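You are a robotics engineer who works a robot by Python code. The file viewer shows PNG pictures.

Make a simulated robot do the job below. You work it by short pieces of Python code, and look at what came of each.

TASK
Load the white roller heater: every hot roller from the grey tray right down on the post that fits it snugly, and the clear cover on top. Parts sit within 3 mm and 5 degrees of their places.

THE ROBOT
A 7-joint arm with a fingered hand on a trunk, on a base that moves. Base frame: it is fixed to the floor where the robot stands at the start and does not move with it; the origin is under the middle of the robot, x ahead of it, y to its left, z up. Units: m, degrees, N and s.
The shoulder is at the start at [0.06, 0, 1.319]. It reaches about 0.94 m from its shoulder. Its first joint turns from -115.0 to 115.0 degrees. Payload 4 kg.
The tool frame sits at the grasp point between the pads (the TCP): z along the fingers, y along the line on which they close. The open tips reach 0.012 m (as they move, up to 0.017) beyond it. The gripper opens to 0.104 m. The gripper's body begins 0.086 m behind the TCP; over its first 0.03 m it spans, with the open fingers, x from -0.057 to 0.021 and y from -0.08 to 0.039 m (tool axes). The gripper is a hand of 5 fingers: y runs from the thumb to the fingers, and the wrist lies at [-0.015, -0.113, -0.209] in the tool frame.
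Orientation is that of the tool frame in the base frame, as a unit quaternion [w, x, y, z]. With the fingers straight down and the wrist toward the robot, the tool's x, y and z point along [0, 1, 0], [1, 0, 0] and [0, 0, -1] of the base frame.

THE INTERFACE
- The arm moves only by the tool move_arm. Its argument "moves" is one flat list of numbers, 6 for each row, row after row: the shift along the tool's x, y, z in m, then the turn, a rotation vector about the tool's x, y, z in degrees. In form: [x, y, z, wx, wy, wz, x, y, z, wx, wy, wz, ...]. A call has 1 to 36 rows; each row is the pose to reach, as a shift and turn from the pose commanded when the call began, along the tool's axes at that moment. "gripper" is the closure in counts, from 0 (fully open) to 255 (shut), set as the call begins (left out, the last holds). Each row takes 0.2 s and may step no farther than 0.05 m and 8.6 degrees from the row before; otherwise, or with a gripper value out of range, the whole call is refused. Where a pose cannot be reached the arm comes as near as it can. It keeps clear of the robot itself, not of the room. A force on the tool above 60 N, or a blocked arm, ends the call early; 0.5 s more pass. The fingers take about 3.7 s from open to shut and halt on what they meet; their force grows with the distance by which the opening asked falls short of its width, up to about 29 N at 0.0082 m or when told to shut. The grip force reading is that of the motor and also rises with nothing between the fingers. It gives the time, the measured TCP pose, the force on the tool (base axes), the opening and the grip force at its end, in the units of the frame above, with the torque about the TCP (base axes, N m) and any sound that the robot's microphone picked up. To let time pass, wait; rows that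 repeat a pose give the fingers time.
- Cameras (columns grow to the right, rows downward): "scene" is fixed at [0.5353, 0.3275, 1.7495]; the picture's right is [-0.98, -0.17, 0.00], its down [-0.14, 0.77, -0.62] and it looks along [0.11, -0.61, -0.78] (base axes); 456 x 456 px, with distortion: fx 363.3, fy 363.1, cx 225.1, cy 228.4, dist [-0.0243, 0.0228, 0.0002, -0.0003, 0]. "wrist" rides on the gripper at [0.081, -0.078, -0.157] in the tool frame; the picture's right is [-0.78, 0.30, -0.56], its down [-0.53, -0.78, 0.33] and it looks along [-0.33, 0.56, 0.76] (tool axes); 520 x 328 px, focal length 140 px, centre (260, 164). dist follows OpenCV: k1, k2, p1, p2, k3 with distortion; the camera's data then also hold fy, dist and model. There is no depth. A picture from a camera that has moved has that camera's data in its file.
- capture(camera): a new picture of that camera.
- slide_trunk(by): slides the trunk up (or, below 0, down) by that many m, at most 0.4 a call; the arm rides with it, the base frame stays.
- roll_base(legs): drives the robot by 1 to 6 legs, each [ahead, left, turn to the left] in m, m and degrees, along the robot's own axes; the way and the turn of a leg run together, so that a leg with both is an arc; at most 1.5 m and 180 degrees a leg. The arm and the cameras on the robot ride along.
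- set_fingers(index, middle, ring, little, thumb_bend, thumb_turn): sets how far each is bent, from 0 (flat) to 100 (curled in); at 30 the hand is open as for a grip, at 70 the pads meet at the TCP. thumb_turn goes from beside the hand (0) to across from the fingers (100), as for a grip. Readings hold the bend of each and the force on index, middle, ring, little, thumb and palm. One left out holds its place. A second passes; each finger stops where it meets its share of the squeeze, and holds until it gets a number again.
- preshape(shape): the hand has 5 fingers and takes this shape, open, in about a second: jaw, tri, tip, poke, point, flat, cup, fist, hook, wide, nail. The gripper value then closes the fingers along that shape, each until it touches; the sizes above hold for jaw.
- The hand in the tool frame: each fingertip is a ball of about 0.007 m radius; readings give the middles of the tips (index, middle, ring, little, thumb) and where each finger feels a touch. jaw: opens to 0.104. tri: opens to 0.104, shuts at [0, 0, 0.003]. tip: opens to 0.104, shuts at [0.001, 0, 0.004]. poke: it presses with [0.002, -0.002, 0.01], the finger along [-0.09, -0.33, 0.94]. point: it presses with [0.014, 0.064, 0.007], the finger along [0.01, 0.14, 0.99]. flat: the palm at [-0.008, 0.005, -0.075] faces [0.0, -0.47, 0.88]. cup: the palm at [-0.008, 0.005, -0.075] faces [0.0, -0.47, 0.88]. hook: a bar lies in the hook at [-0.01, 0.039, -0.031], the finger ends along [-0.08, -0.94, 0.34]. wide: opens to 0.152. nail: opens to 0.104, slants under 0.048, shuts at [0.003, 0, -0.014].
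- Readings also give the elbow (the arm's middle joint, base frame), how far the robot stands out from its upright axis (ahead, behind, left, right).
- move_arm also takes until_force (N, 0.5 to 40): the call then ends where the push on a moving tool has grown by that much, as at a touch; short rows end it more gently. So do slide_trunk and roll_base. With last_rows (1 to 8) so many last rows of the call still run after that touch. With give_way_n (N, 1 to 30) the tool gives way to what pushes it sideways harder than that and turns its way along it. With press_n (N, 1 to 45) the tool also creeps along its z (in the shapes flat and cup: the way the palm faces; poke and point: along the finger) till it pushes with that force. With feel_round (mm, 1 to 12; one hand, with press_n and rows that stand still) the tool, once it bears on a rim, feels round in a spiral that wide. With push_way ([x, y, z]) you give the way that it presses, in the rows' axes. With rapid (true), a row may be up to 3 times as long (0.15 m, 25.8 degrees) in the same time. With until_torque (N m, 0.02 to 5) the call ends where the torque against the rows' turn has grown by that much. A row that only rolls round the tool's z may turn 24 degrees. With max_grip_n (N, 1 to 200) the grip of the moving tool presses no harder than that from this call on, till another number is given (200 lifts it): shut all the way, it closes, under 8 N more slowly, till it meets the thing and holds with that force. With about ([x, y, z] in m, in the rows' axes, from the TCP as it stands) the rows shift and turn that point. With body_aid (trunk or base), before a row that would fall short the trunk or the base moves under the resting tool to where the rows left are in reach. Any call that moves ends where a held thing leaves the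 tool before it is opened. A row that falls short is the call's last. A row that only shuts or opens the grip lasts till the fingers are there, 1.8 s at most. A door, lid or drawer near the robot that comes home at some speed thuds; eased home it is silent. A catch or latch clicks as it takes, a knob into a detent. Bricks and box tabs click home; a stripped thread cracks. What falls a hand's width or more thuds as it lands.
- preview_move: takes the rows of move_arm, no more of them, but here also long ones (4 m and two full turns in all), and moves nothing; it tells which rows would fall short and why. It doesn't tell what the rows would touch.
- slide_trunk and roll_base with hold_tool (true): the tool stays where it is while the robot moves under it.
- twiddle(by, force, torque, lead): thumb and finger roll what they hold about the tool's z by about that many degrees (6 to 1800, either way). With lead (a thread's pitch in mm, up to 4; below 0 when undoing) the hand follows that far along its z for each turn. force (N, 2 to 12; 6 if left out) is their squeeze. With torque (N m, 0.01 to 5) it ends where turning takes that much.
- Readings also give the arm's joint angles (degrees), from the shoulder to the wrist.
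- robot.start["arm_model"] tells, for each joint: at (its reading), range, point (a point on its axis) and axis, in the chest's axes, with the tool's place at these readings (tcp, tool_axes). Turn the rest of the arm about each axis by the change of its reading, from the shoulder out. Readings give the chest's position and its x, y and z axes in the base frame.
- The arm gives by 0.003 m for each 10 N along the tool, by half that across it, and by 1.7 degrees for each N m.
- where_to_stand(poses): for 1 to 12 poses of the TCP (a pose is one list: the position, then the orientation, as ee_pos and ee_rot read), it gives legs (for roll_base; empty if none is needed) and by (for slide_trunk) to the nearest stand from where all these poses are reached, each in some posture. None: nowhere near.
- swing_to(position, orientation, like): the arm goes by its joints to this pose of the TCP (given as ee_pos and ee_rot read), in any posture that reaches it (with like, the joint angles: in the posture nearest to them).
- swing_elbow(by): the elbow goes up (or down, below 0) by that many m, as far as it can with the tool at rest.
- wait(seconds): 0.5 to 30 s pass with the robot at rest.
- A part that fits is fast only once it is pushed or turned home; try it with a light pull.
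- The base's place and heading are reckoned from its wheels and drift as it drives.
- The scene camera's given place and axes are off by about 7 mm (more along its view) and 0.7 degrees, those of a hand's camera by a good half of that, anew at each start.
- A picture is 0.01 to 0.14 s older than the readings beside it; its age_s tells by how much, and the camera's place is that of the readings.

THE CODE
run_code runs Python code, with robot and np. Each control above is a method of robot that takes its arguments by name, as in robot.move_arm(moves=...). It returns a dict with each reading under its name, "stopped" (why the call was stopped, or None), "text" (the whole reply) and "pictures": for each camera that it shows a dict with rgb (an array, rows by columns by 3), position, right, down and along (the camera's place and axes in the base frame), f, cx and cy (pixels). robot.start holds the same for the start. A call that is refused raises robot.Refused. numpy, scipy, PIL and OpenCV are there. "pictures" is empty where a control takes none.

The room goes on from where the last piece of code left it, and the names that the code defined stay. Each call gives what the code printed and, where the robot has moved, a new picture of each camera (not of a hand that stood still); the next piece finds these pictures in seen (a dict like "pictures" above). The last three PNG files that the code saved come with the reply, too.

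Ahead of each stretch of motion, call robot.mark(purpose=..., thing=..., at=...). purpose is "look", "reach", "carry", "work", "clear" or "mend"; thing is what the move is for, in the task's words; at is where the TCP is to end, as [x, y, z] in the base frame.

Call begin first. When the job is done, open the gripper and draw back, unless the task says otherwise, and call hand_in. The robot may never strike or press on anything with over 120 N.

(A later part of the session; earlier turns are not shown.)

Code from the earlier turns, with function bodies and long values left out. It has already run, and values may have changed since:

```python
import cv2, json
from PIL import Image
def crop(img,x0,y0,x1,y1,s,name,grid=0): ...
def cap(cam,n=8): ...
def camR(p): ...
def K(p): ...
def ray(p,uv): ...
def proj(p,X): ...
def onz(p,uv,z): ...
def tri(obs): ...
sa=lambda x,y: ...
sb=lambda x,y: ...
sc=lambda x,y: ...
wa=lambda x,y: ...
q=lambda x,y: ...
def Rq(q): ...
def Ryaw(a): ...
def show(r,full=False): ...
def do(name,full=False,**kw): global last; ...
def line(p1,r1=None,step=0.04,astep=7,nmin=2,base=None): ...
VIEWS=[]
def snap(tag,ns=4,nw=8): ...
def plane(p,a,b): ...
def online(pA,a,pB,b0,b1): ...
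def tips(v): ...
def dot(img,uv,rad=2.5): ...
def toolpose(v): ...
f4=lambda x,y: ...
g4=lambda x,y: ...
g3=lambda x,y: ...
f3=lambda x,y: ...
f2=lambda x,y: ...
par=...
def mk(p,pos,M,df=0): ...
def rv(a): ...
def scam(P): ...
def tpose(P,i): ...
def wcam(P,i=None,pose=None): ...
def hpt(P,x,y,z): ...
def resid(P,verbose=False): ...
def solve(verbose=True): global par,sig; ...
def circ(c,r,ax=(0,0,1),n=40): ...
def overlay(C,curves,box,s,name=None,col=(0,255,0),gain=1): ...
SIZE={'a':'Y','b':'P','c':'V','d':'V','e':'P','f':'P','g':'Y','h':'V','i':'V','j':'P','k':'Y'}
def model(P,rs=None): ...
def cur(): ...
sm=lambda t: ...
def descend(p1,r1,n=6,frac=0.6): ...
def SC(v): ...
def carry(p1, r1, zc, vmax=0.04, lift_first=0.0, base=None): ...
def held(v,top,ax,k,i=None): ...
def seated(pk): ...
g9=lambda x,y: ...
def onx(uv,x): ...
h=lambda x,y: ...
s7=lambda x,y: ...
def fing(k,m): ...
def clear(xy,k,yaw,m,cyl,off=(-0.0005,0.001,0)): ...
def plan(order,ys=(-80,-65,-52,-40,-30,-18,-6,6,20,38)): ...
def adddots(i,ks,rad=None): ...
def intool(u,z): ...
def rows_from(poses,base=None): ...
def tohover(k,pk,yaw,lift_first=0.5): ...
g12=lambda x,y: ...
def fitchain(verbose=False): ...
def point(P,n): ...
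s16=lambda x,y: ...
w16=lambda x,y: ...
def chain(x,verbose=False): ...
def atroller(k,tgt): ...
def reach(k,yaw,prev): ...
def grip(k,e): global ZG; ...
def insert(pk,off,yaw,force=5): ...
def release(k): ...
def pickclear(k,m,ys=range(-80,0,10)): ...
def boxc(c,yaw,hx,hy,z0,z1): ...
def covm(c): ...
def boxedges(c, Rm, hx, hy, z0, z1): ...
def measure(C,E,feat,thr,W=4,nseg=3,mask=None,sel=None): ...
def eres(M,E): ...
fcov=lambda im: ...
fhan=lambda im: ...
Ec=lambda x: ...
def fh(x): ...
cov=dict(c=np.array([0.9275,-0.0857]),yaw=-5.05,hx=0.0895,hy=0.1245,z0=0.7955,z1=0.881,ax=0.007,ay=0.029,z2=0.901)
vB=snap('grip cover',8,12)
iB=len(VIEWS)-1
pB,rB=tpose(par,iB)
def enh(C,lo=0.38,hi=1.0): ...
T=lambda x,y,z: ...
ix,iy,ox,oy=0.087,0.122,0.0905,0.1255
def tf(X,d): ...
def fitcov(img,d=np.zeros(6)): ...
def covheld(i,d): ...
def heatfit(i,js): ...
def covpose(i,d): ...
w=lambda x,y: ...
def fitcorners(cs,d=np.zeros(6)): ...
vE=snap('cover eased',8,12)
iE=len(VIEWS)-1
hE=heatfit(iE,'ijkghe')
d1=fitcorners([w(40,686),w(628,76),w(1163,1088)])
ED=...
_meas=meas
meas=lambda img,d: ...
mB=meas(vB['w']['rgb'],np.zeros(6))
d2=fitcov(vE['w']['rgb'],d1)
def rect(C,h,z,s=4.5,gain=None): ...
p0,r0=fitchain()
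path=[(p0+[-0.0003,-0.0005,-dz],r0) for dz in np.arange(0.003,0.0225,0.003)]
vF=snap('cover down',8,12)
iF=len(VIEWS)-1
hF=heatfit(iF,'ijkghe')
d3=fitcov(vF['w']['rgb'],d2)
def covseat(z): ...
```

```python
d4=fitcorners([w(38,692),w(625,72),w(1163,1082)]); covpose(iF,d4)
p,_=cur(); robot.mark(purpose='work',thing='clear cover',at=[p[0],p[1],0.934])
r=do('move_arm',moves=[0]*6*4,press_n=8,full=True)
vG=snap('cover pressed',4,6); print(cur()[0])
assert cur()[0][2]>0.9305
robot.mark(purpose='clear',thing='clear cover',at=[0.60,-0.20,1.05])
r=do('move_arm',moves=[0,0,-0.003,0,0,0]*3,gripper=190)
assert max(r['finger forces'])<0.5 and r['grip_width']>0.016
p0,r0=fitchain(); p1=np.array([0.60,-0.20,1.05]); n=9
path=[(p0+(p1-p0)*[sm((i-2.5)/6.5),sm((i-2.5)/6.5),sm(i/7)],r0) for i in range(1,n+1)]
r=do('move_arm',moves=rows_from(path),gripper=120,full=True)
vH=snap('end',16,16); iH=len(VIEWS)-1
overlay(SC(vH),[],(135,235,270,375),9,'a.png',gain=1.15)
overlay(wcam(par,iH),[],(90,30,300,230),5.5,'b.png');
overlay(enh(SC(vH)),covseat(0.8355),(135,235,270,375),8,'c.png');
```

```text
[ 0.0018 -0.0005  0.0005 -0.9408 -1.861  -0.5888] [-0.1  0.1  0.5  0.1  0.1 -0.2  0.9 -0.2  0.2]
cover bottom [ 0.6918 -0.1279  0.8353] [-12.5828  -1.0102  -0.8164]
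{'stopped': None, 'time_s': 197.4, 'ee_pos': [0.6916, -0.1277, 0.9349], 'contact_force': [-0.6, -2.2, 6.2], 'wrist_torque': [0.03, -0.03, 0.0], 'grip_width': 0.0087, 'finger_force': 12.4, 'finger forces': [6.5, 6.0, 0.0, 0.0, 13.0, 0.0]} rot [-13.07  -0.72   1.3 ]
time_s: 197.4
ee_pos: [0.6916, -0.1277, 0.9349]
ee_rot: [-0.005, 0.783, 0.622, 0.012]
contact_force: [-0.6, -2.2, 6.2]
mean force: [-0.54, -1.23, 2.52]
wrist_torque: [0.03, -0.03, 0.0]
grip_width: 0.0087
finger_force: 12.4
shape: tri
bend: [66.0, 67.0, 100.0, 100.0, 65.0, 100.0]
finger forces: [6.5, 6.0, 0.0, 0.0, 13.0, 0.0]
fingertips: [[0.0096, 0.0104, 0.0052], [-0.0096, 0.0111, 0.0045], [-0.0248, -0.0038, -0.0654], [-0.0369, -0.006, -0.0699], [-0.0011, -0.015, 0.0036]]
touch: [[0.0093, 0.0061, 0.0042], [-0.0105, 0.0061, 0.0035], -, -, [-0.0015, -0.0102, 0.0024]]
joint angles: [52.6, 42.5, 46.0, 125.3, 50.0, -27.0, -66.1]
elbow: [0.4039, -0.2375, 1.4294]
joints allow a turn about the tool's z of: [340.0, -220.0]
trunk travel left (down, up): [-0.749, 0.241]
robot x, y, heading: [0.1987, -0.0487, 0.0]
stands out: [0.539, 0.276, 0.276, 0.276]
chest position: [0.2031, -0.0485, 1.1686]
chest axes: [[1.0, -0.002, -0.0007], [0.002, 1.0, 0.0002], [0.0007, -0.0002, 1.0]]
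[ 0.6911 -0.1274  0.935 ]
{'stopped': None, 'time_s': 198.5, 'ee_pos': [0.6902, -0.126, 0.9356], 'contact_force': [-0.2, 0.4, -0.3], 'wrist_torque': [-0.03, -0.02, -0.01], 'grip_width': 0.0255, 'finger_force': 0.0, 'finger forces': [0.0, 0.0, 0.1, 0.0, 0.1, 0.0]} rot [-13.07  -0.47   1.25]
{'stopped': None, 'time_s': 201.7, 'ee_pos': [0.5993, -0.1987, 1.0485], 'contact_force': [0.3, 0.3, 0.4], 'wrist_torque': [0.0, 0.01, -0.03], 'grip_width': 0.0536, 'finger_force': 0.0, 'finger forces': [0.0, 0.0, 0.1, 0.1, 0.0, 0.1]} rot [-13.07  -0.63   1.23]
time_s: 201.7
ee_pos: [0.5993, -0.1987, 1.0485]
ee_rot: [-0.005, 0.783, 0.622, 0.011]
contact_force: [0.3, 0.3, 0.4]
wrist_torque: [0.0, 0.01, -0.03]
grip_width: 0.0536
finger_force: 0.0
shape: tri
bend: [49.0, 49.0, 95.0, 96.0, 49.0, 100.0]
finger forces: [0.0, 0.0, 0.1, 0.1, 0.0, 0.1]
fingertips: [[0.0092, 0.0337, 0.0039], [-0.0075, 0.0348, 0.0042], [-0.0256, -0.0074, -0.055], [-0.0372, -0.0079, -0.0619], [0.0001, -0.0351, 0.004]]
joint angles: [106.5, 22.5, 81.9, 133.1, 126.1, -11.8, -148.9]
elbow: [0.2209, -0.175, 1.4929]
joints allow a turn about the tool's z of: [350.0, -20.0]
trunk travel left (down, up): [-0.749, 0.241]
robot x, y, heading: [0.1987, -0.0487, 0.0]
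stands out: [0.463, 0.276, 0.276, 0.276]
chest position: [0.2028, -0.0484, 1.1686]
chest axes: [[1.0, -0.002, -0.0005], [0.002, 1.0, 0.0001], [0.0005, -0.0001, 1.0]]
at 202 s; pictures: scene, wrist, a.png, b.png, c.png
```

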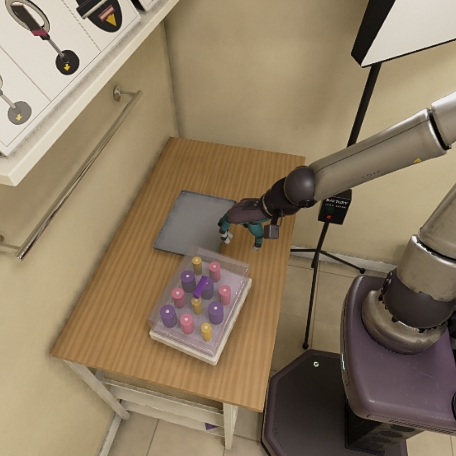

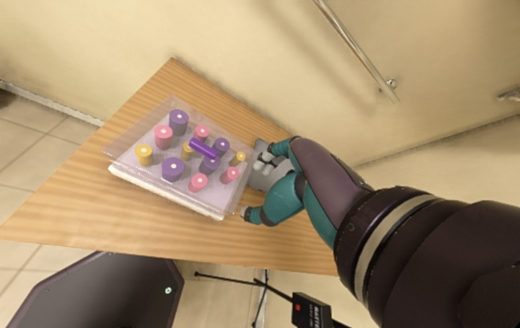

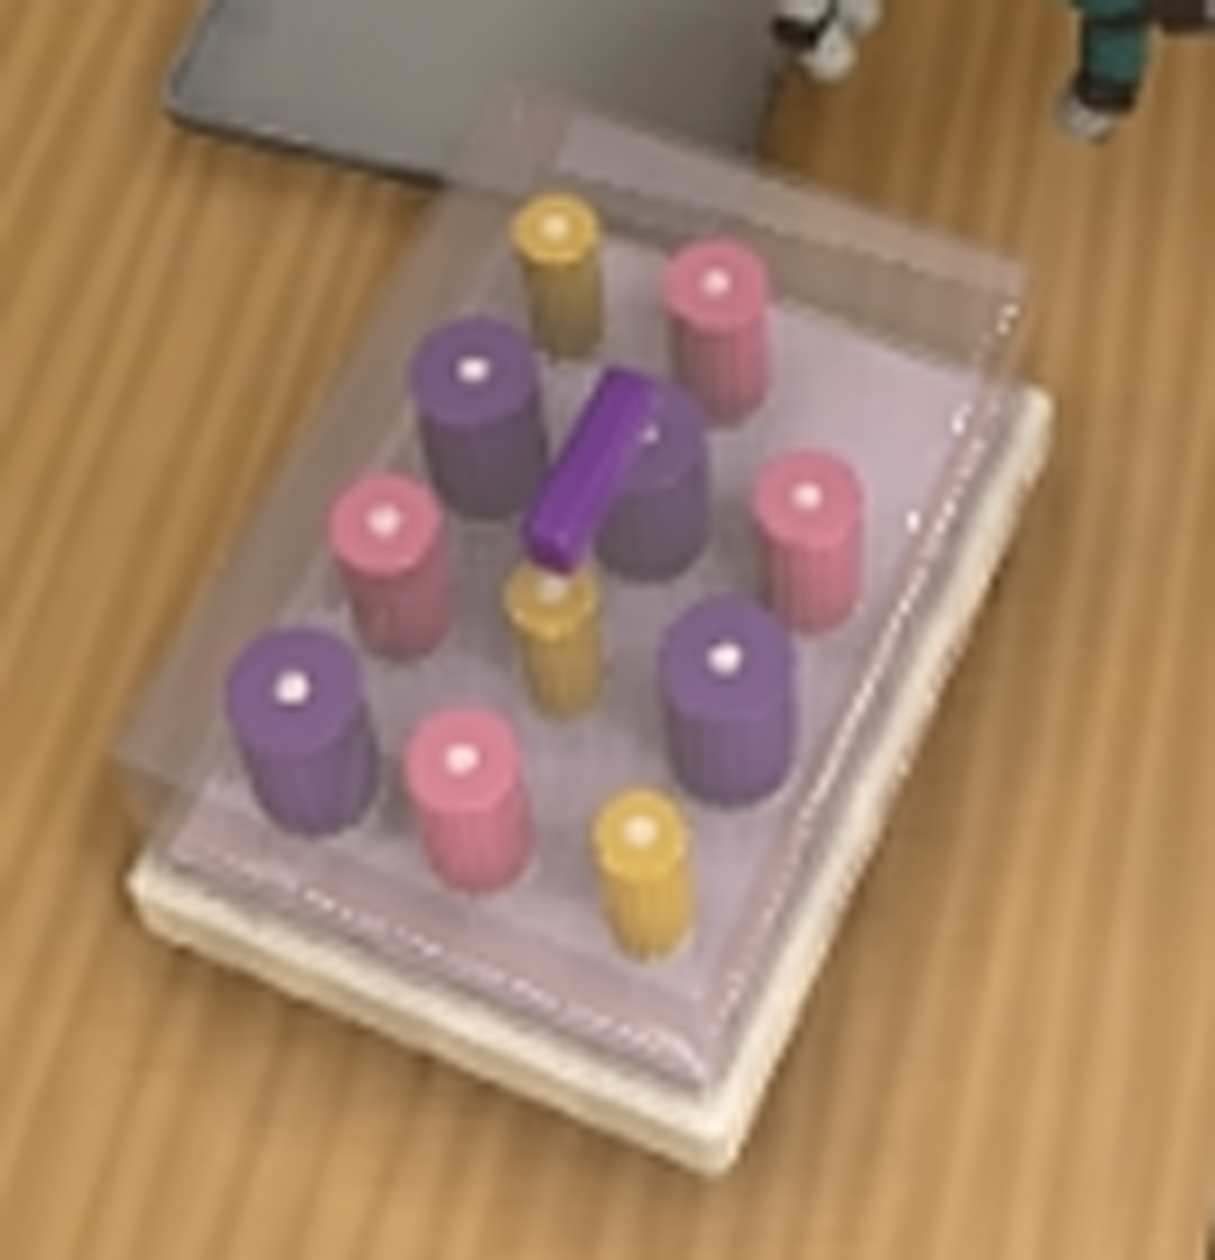

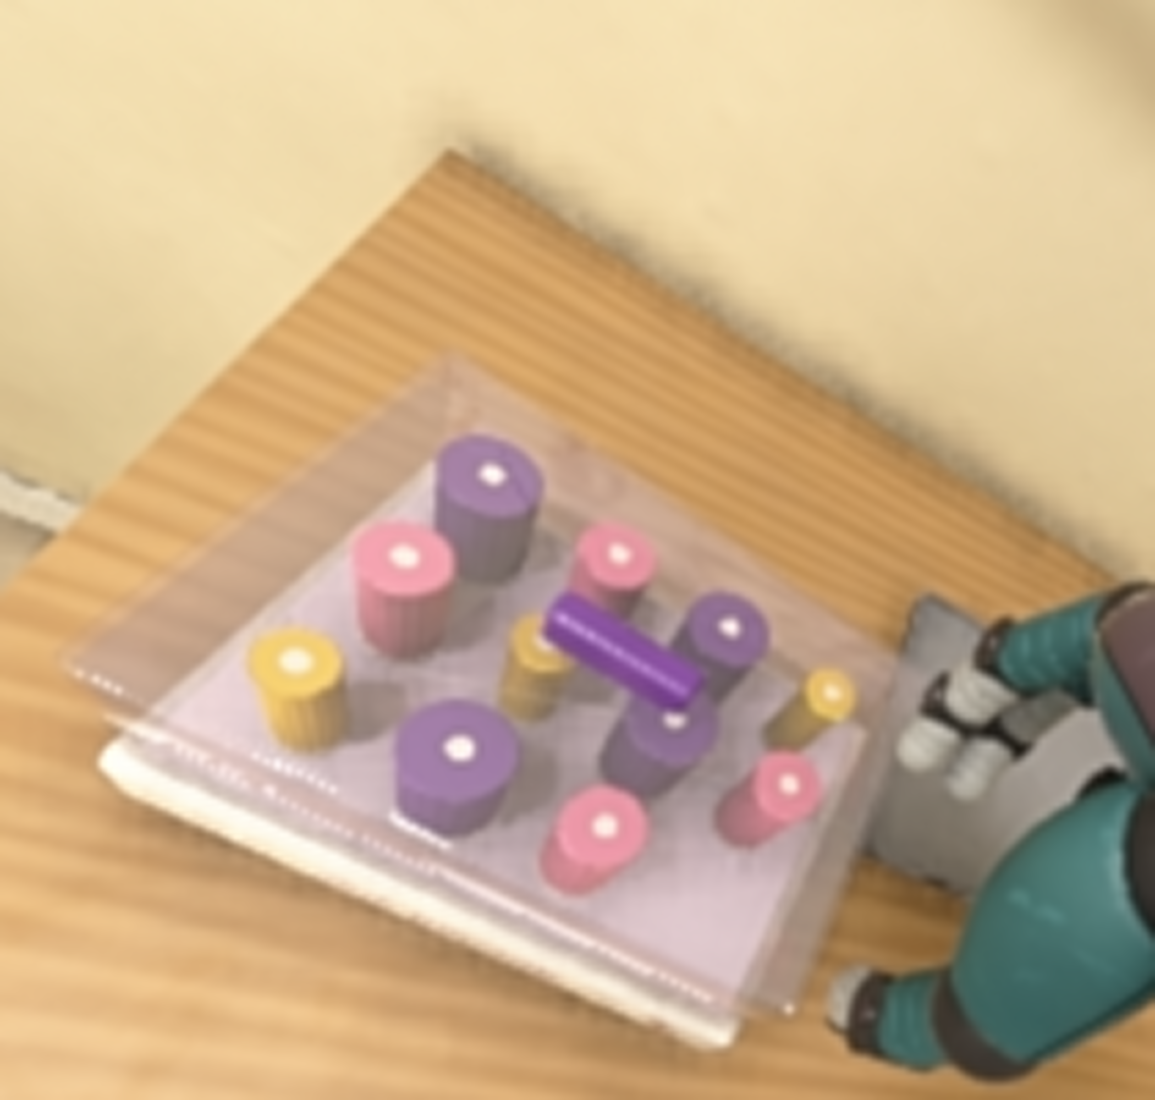

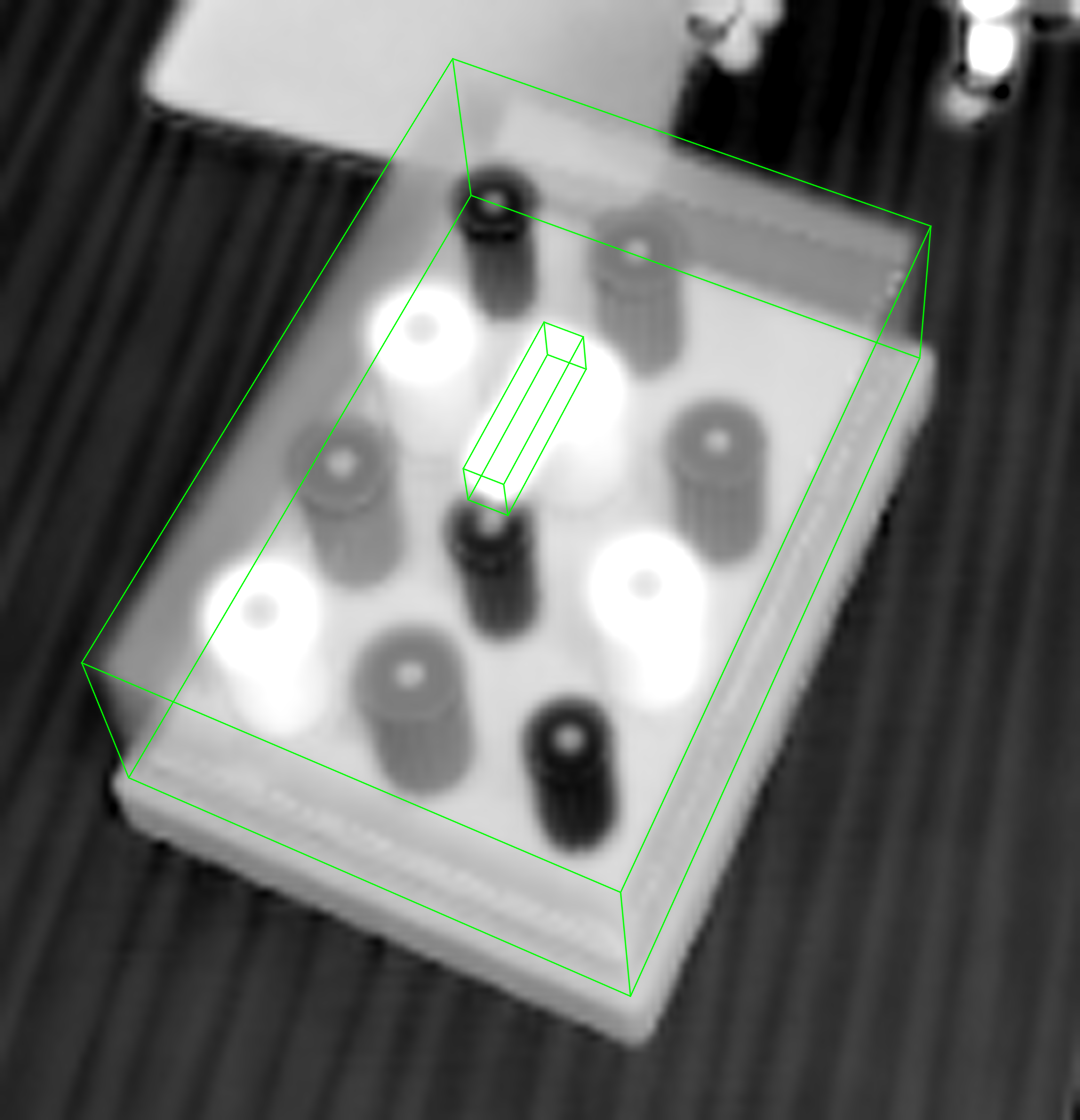

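```python
CS,CW=SC(vH),wcam(par,iH); Rh=rv([0,0,-13.17]); H0=np.array([0.6902,-0.1274,0])
P=[]
for a,b in [((105,750),(452,346)),((515,76),(912,659)),((1034,261),(797,1017)),((693,988),(55,664))]:
    X,e=tri([(CS,(135+a[0]/9,235+a[1]/9)),(CW,(90+b[0]/5.5,30+b[1]/5.5))]); P.append(Rh.inv().apply(X-H0)); print((P[-1]*1e3).round(1),e)
print('cover centre',(np.mean(P,0)*1e3).round(1))
for j in 'abcefhijk':
    X0=point(par,'t'+j)+[0,0,0.0135]; X,e=tri([(CS,dot(CS['rgb'],proj(CS,X0)[0],2.5)),(CW,dot(CW['rgb'],proj(CW,X0)[0],4))]); print(j,SIZE[j],((X-X0)*1e3).round(1))
```

```text
[ 87.2 124.8 920.4] [np.float64(0.4), np.float64(0.4)]
[  75.7 -105.4  942.5] [np.float64(3.4), np.float64(3.4)]
[ -86.4 -127.1  912.5] [np.float64(0.4), np.float64(0.4)]
[-88.8 122.1 920.2] [np.float64(1.5), np.float64(1.5)]
cover centre [ -3.1   3.6 923.9]
a Y [0.5 1.3 1.1]
b P [0.  0.8 1.6]
c V [0.1 1.1 1.2]
e P [-0.4  1.3  1. ]
f P [0.5 0.4 1.1]
h V [0.4 1.2 0.7]
i V [-0.4  0.9  0.4]
j P [0.6 1.  0.9]
k Y [0.3 0.9 1. ]
at 202 s; pictures: none, as the robot has not moved
```

```python
cov.update(hx=0.0888,hy=0.1238,z1=0.880)
overlay(enh(CW),covseat(0.8355),(90,80,275,230),7,'a.png')
overlay(enh(CW),[],(90,80,275,230),7,'b.png')
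for a,b in [((105,750),(452,346)),((515,76),(912,659)),((1034,261),(797,1017)),((693,988),(55,664))]:
    ua,ub=(135+a[0]/9,235+a[1]/9),(90+b[0]/5.5,30+b[1]/5.5)
    print((Rh.inv().apply(onz(CS,ua,0.920)-H0)*1e3).round(1),(Rh.inv().apply(onz(CW,ub,0.920)-H0)*1e3).round(1),'ray angle',np.degrees(np.arccos(ray(CS,ua)[1]@ray(CW,ub)[1])).round(1))
```

```text
[ 87.  124.8 920. ] [ 88.  124.9 920. ] ray angle 41.5
[  87.5 -123.3  920. ] [  91.3 -109.7  920. ] ray angle 23.5
[ -87.5 -122.4  920. ] [ -88.6 -124.2  920. ] ray angle 12.4
[-87.3 121.9 920. ] [-90.3 122.1 920. ] ray angle 43.4
at 202 s; pictures: a.png, b.png
```

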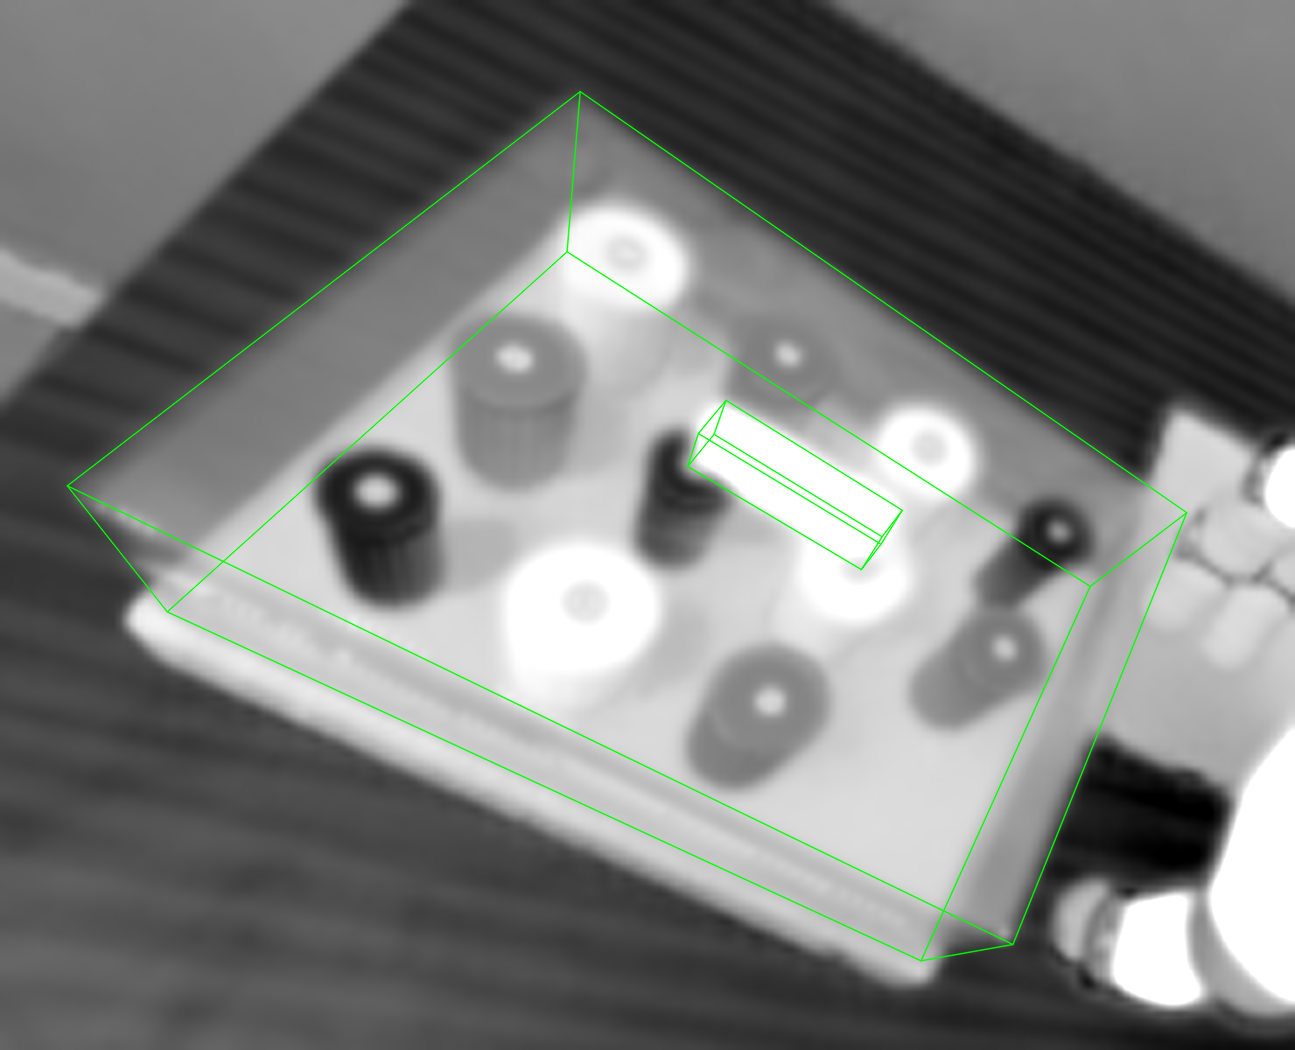

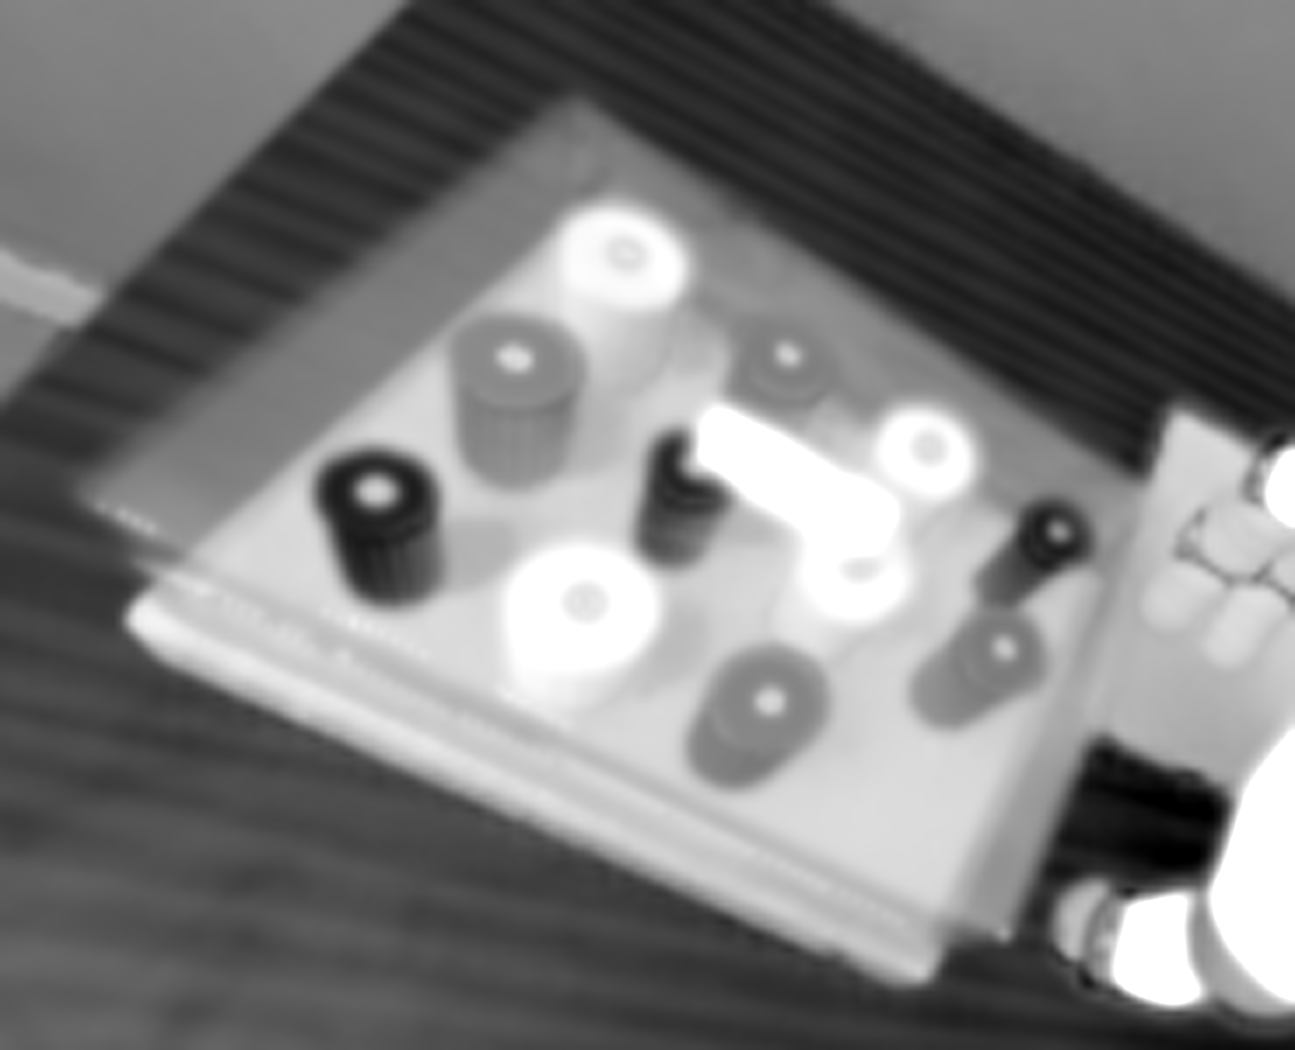

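Request:
hand_in()

```text
Handed in.
```

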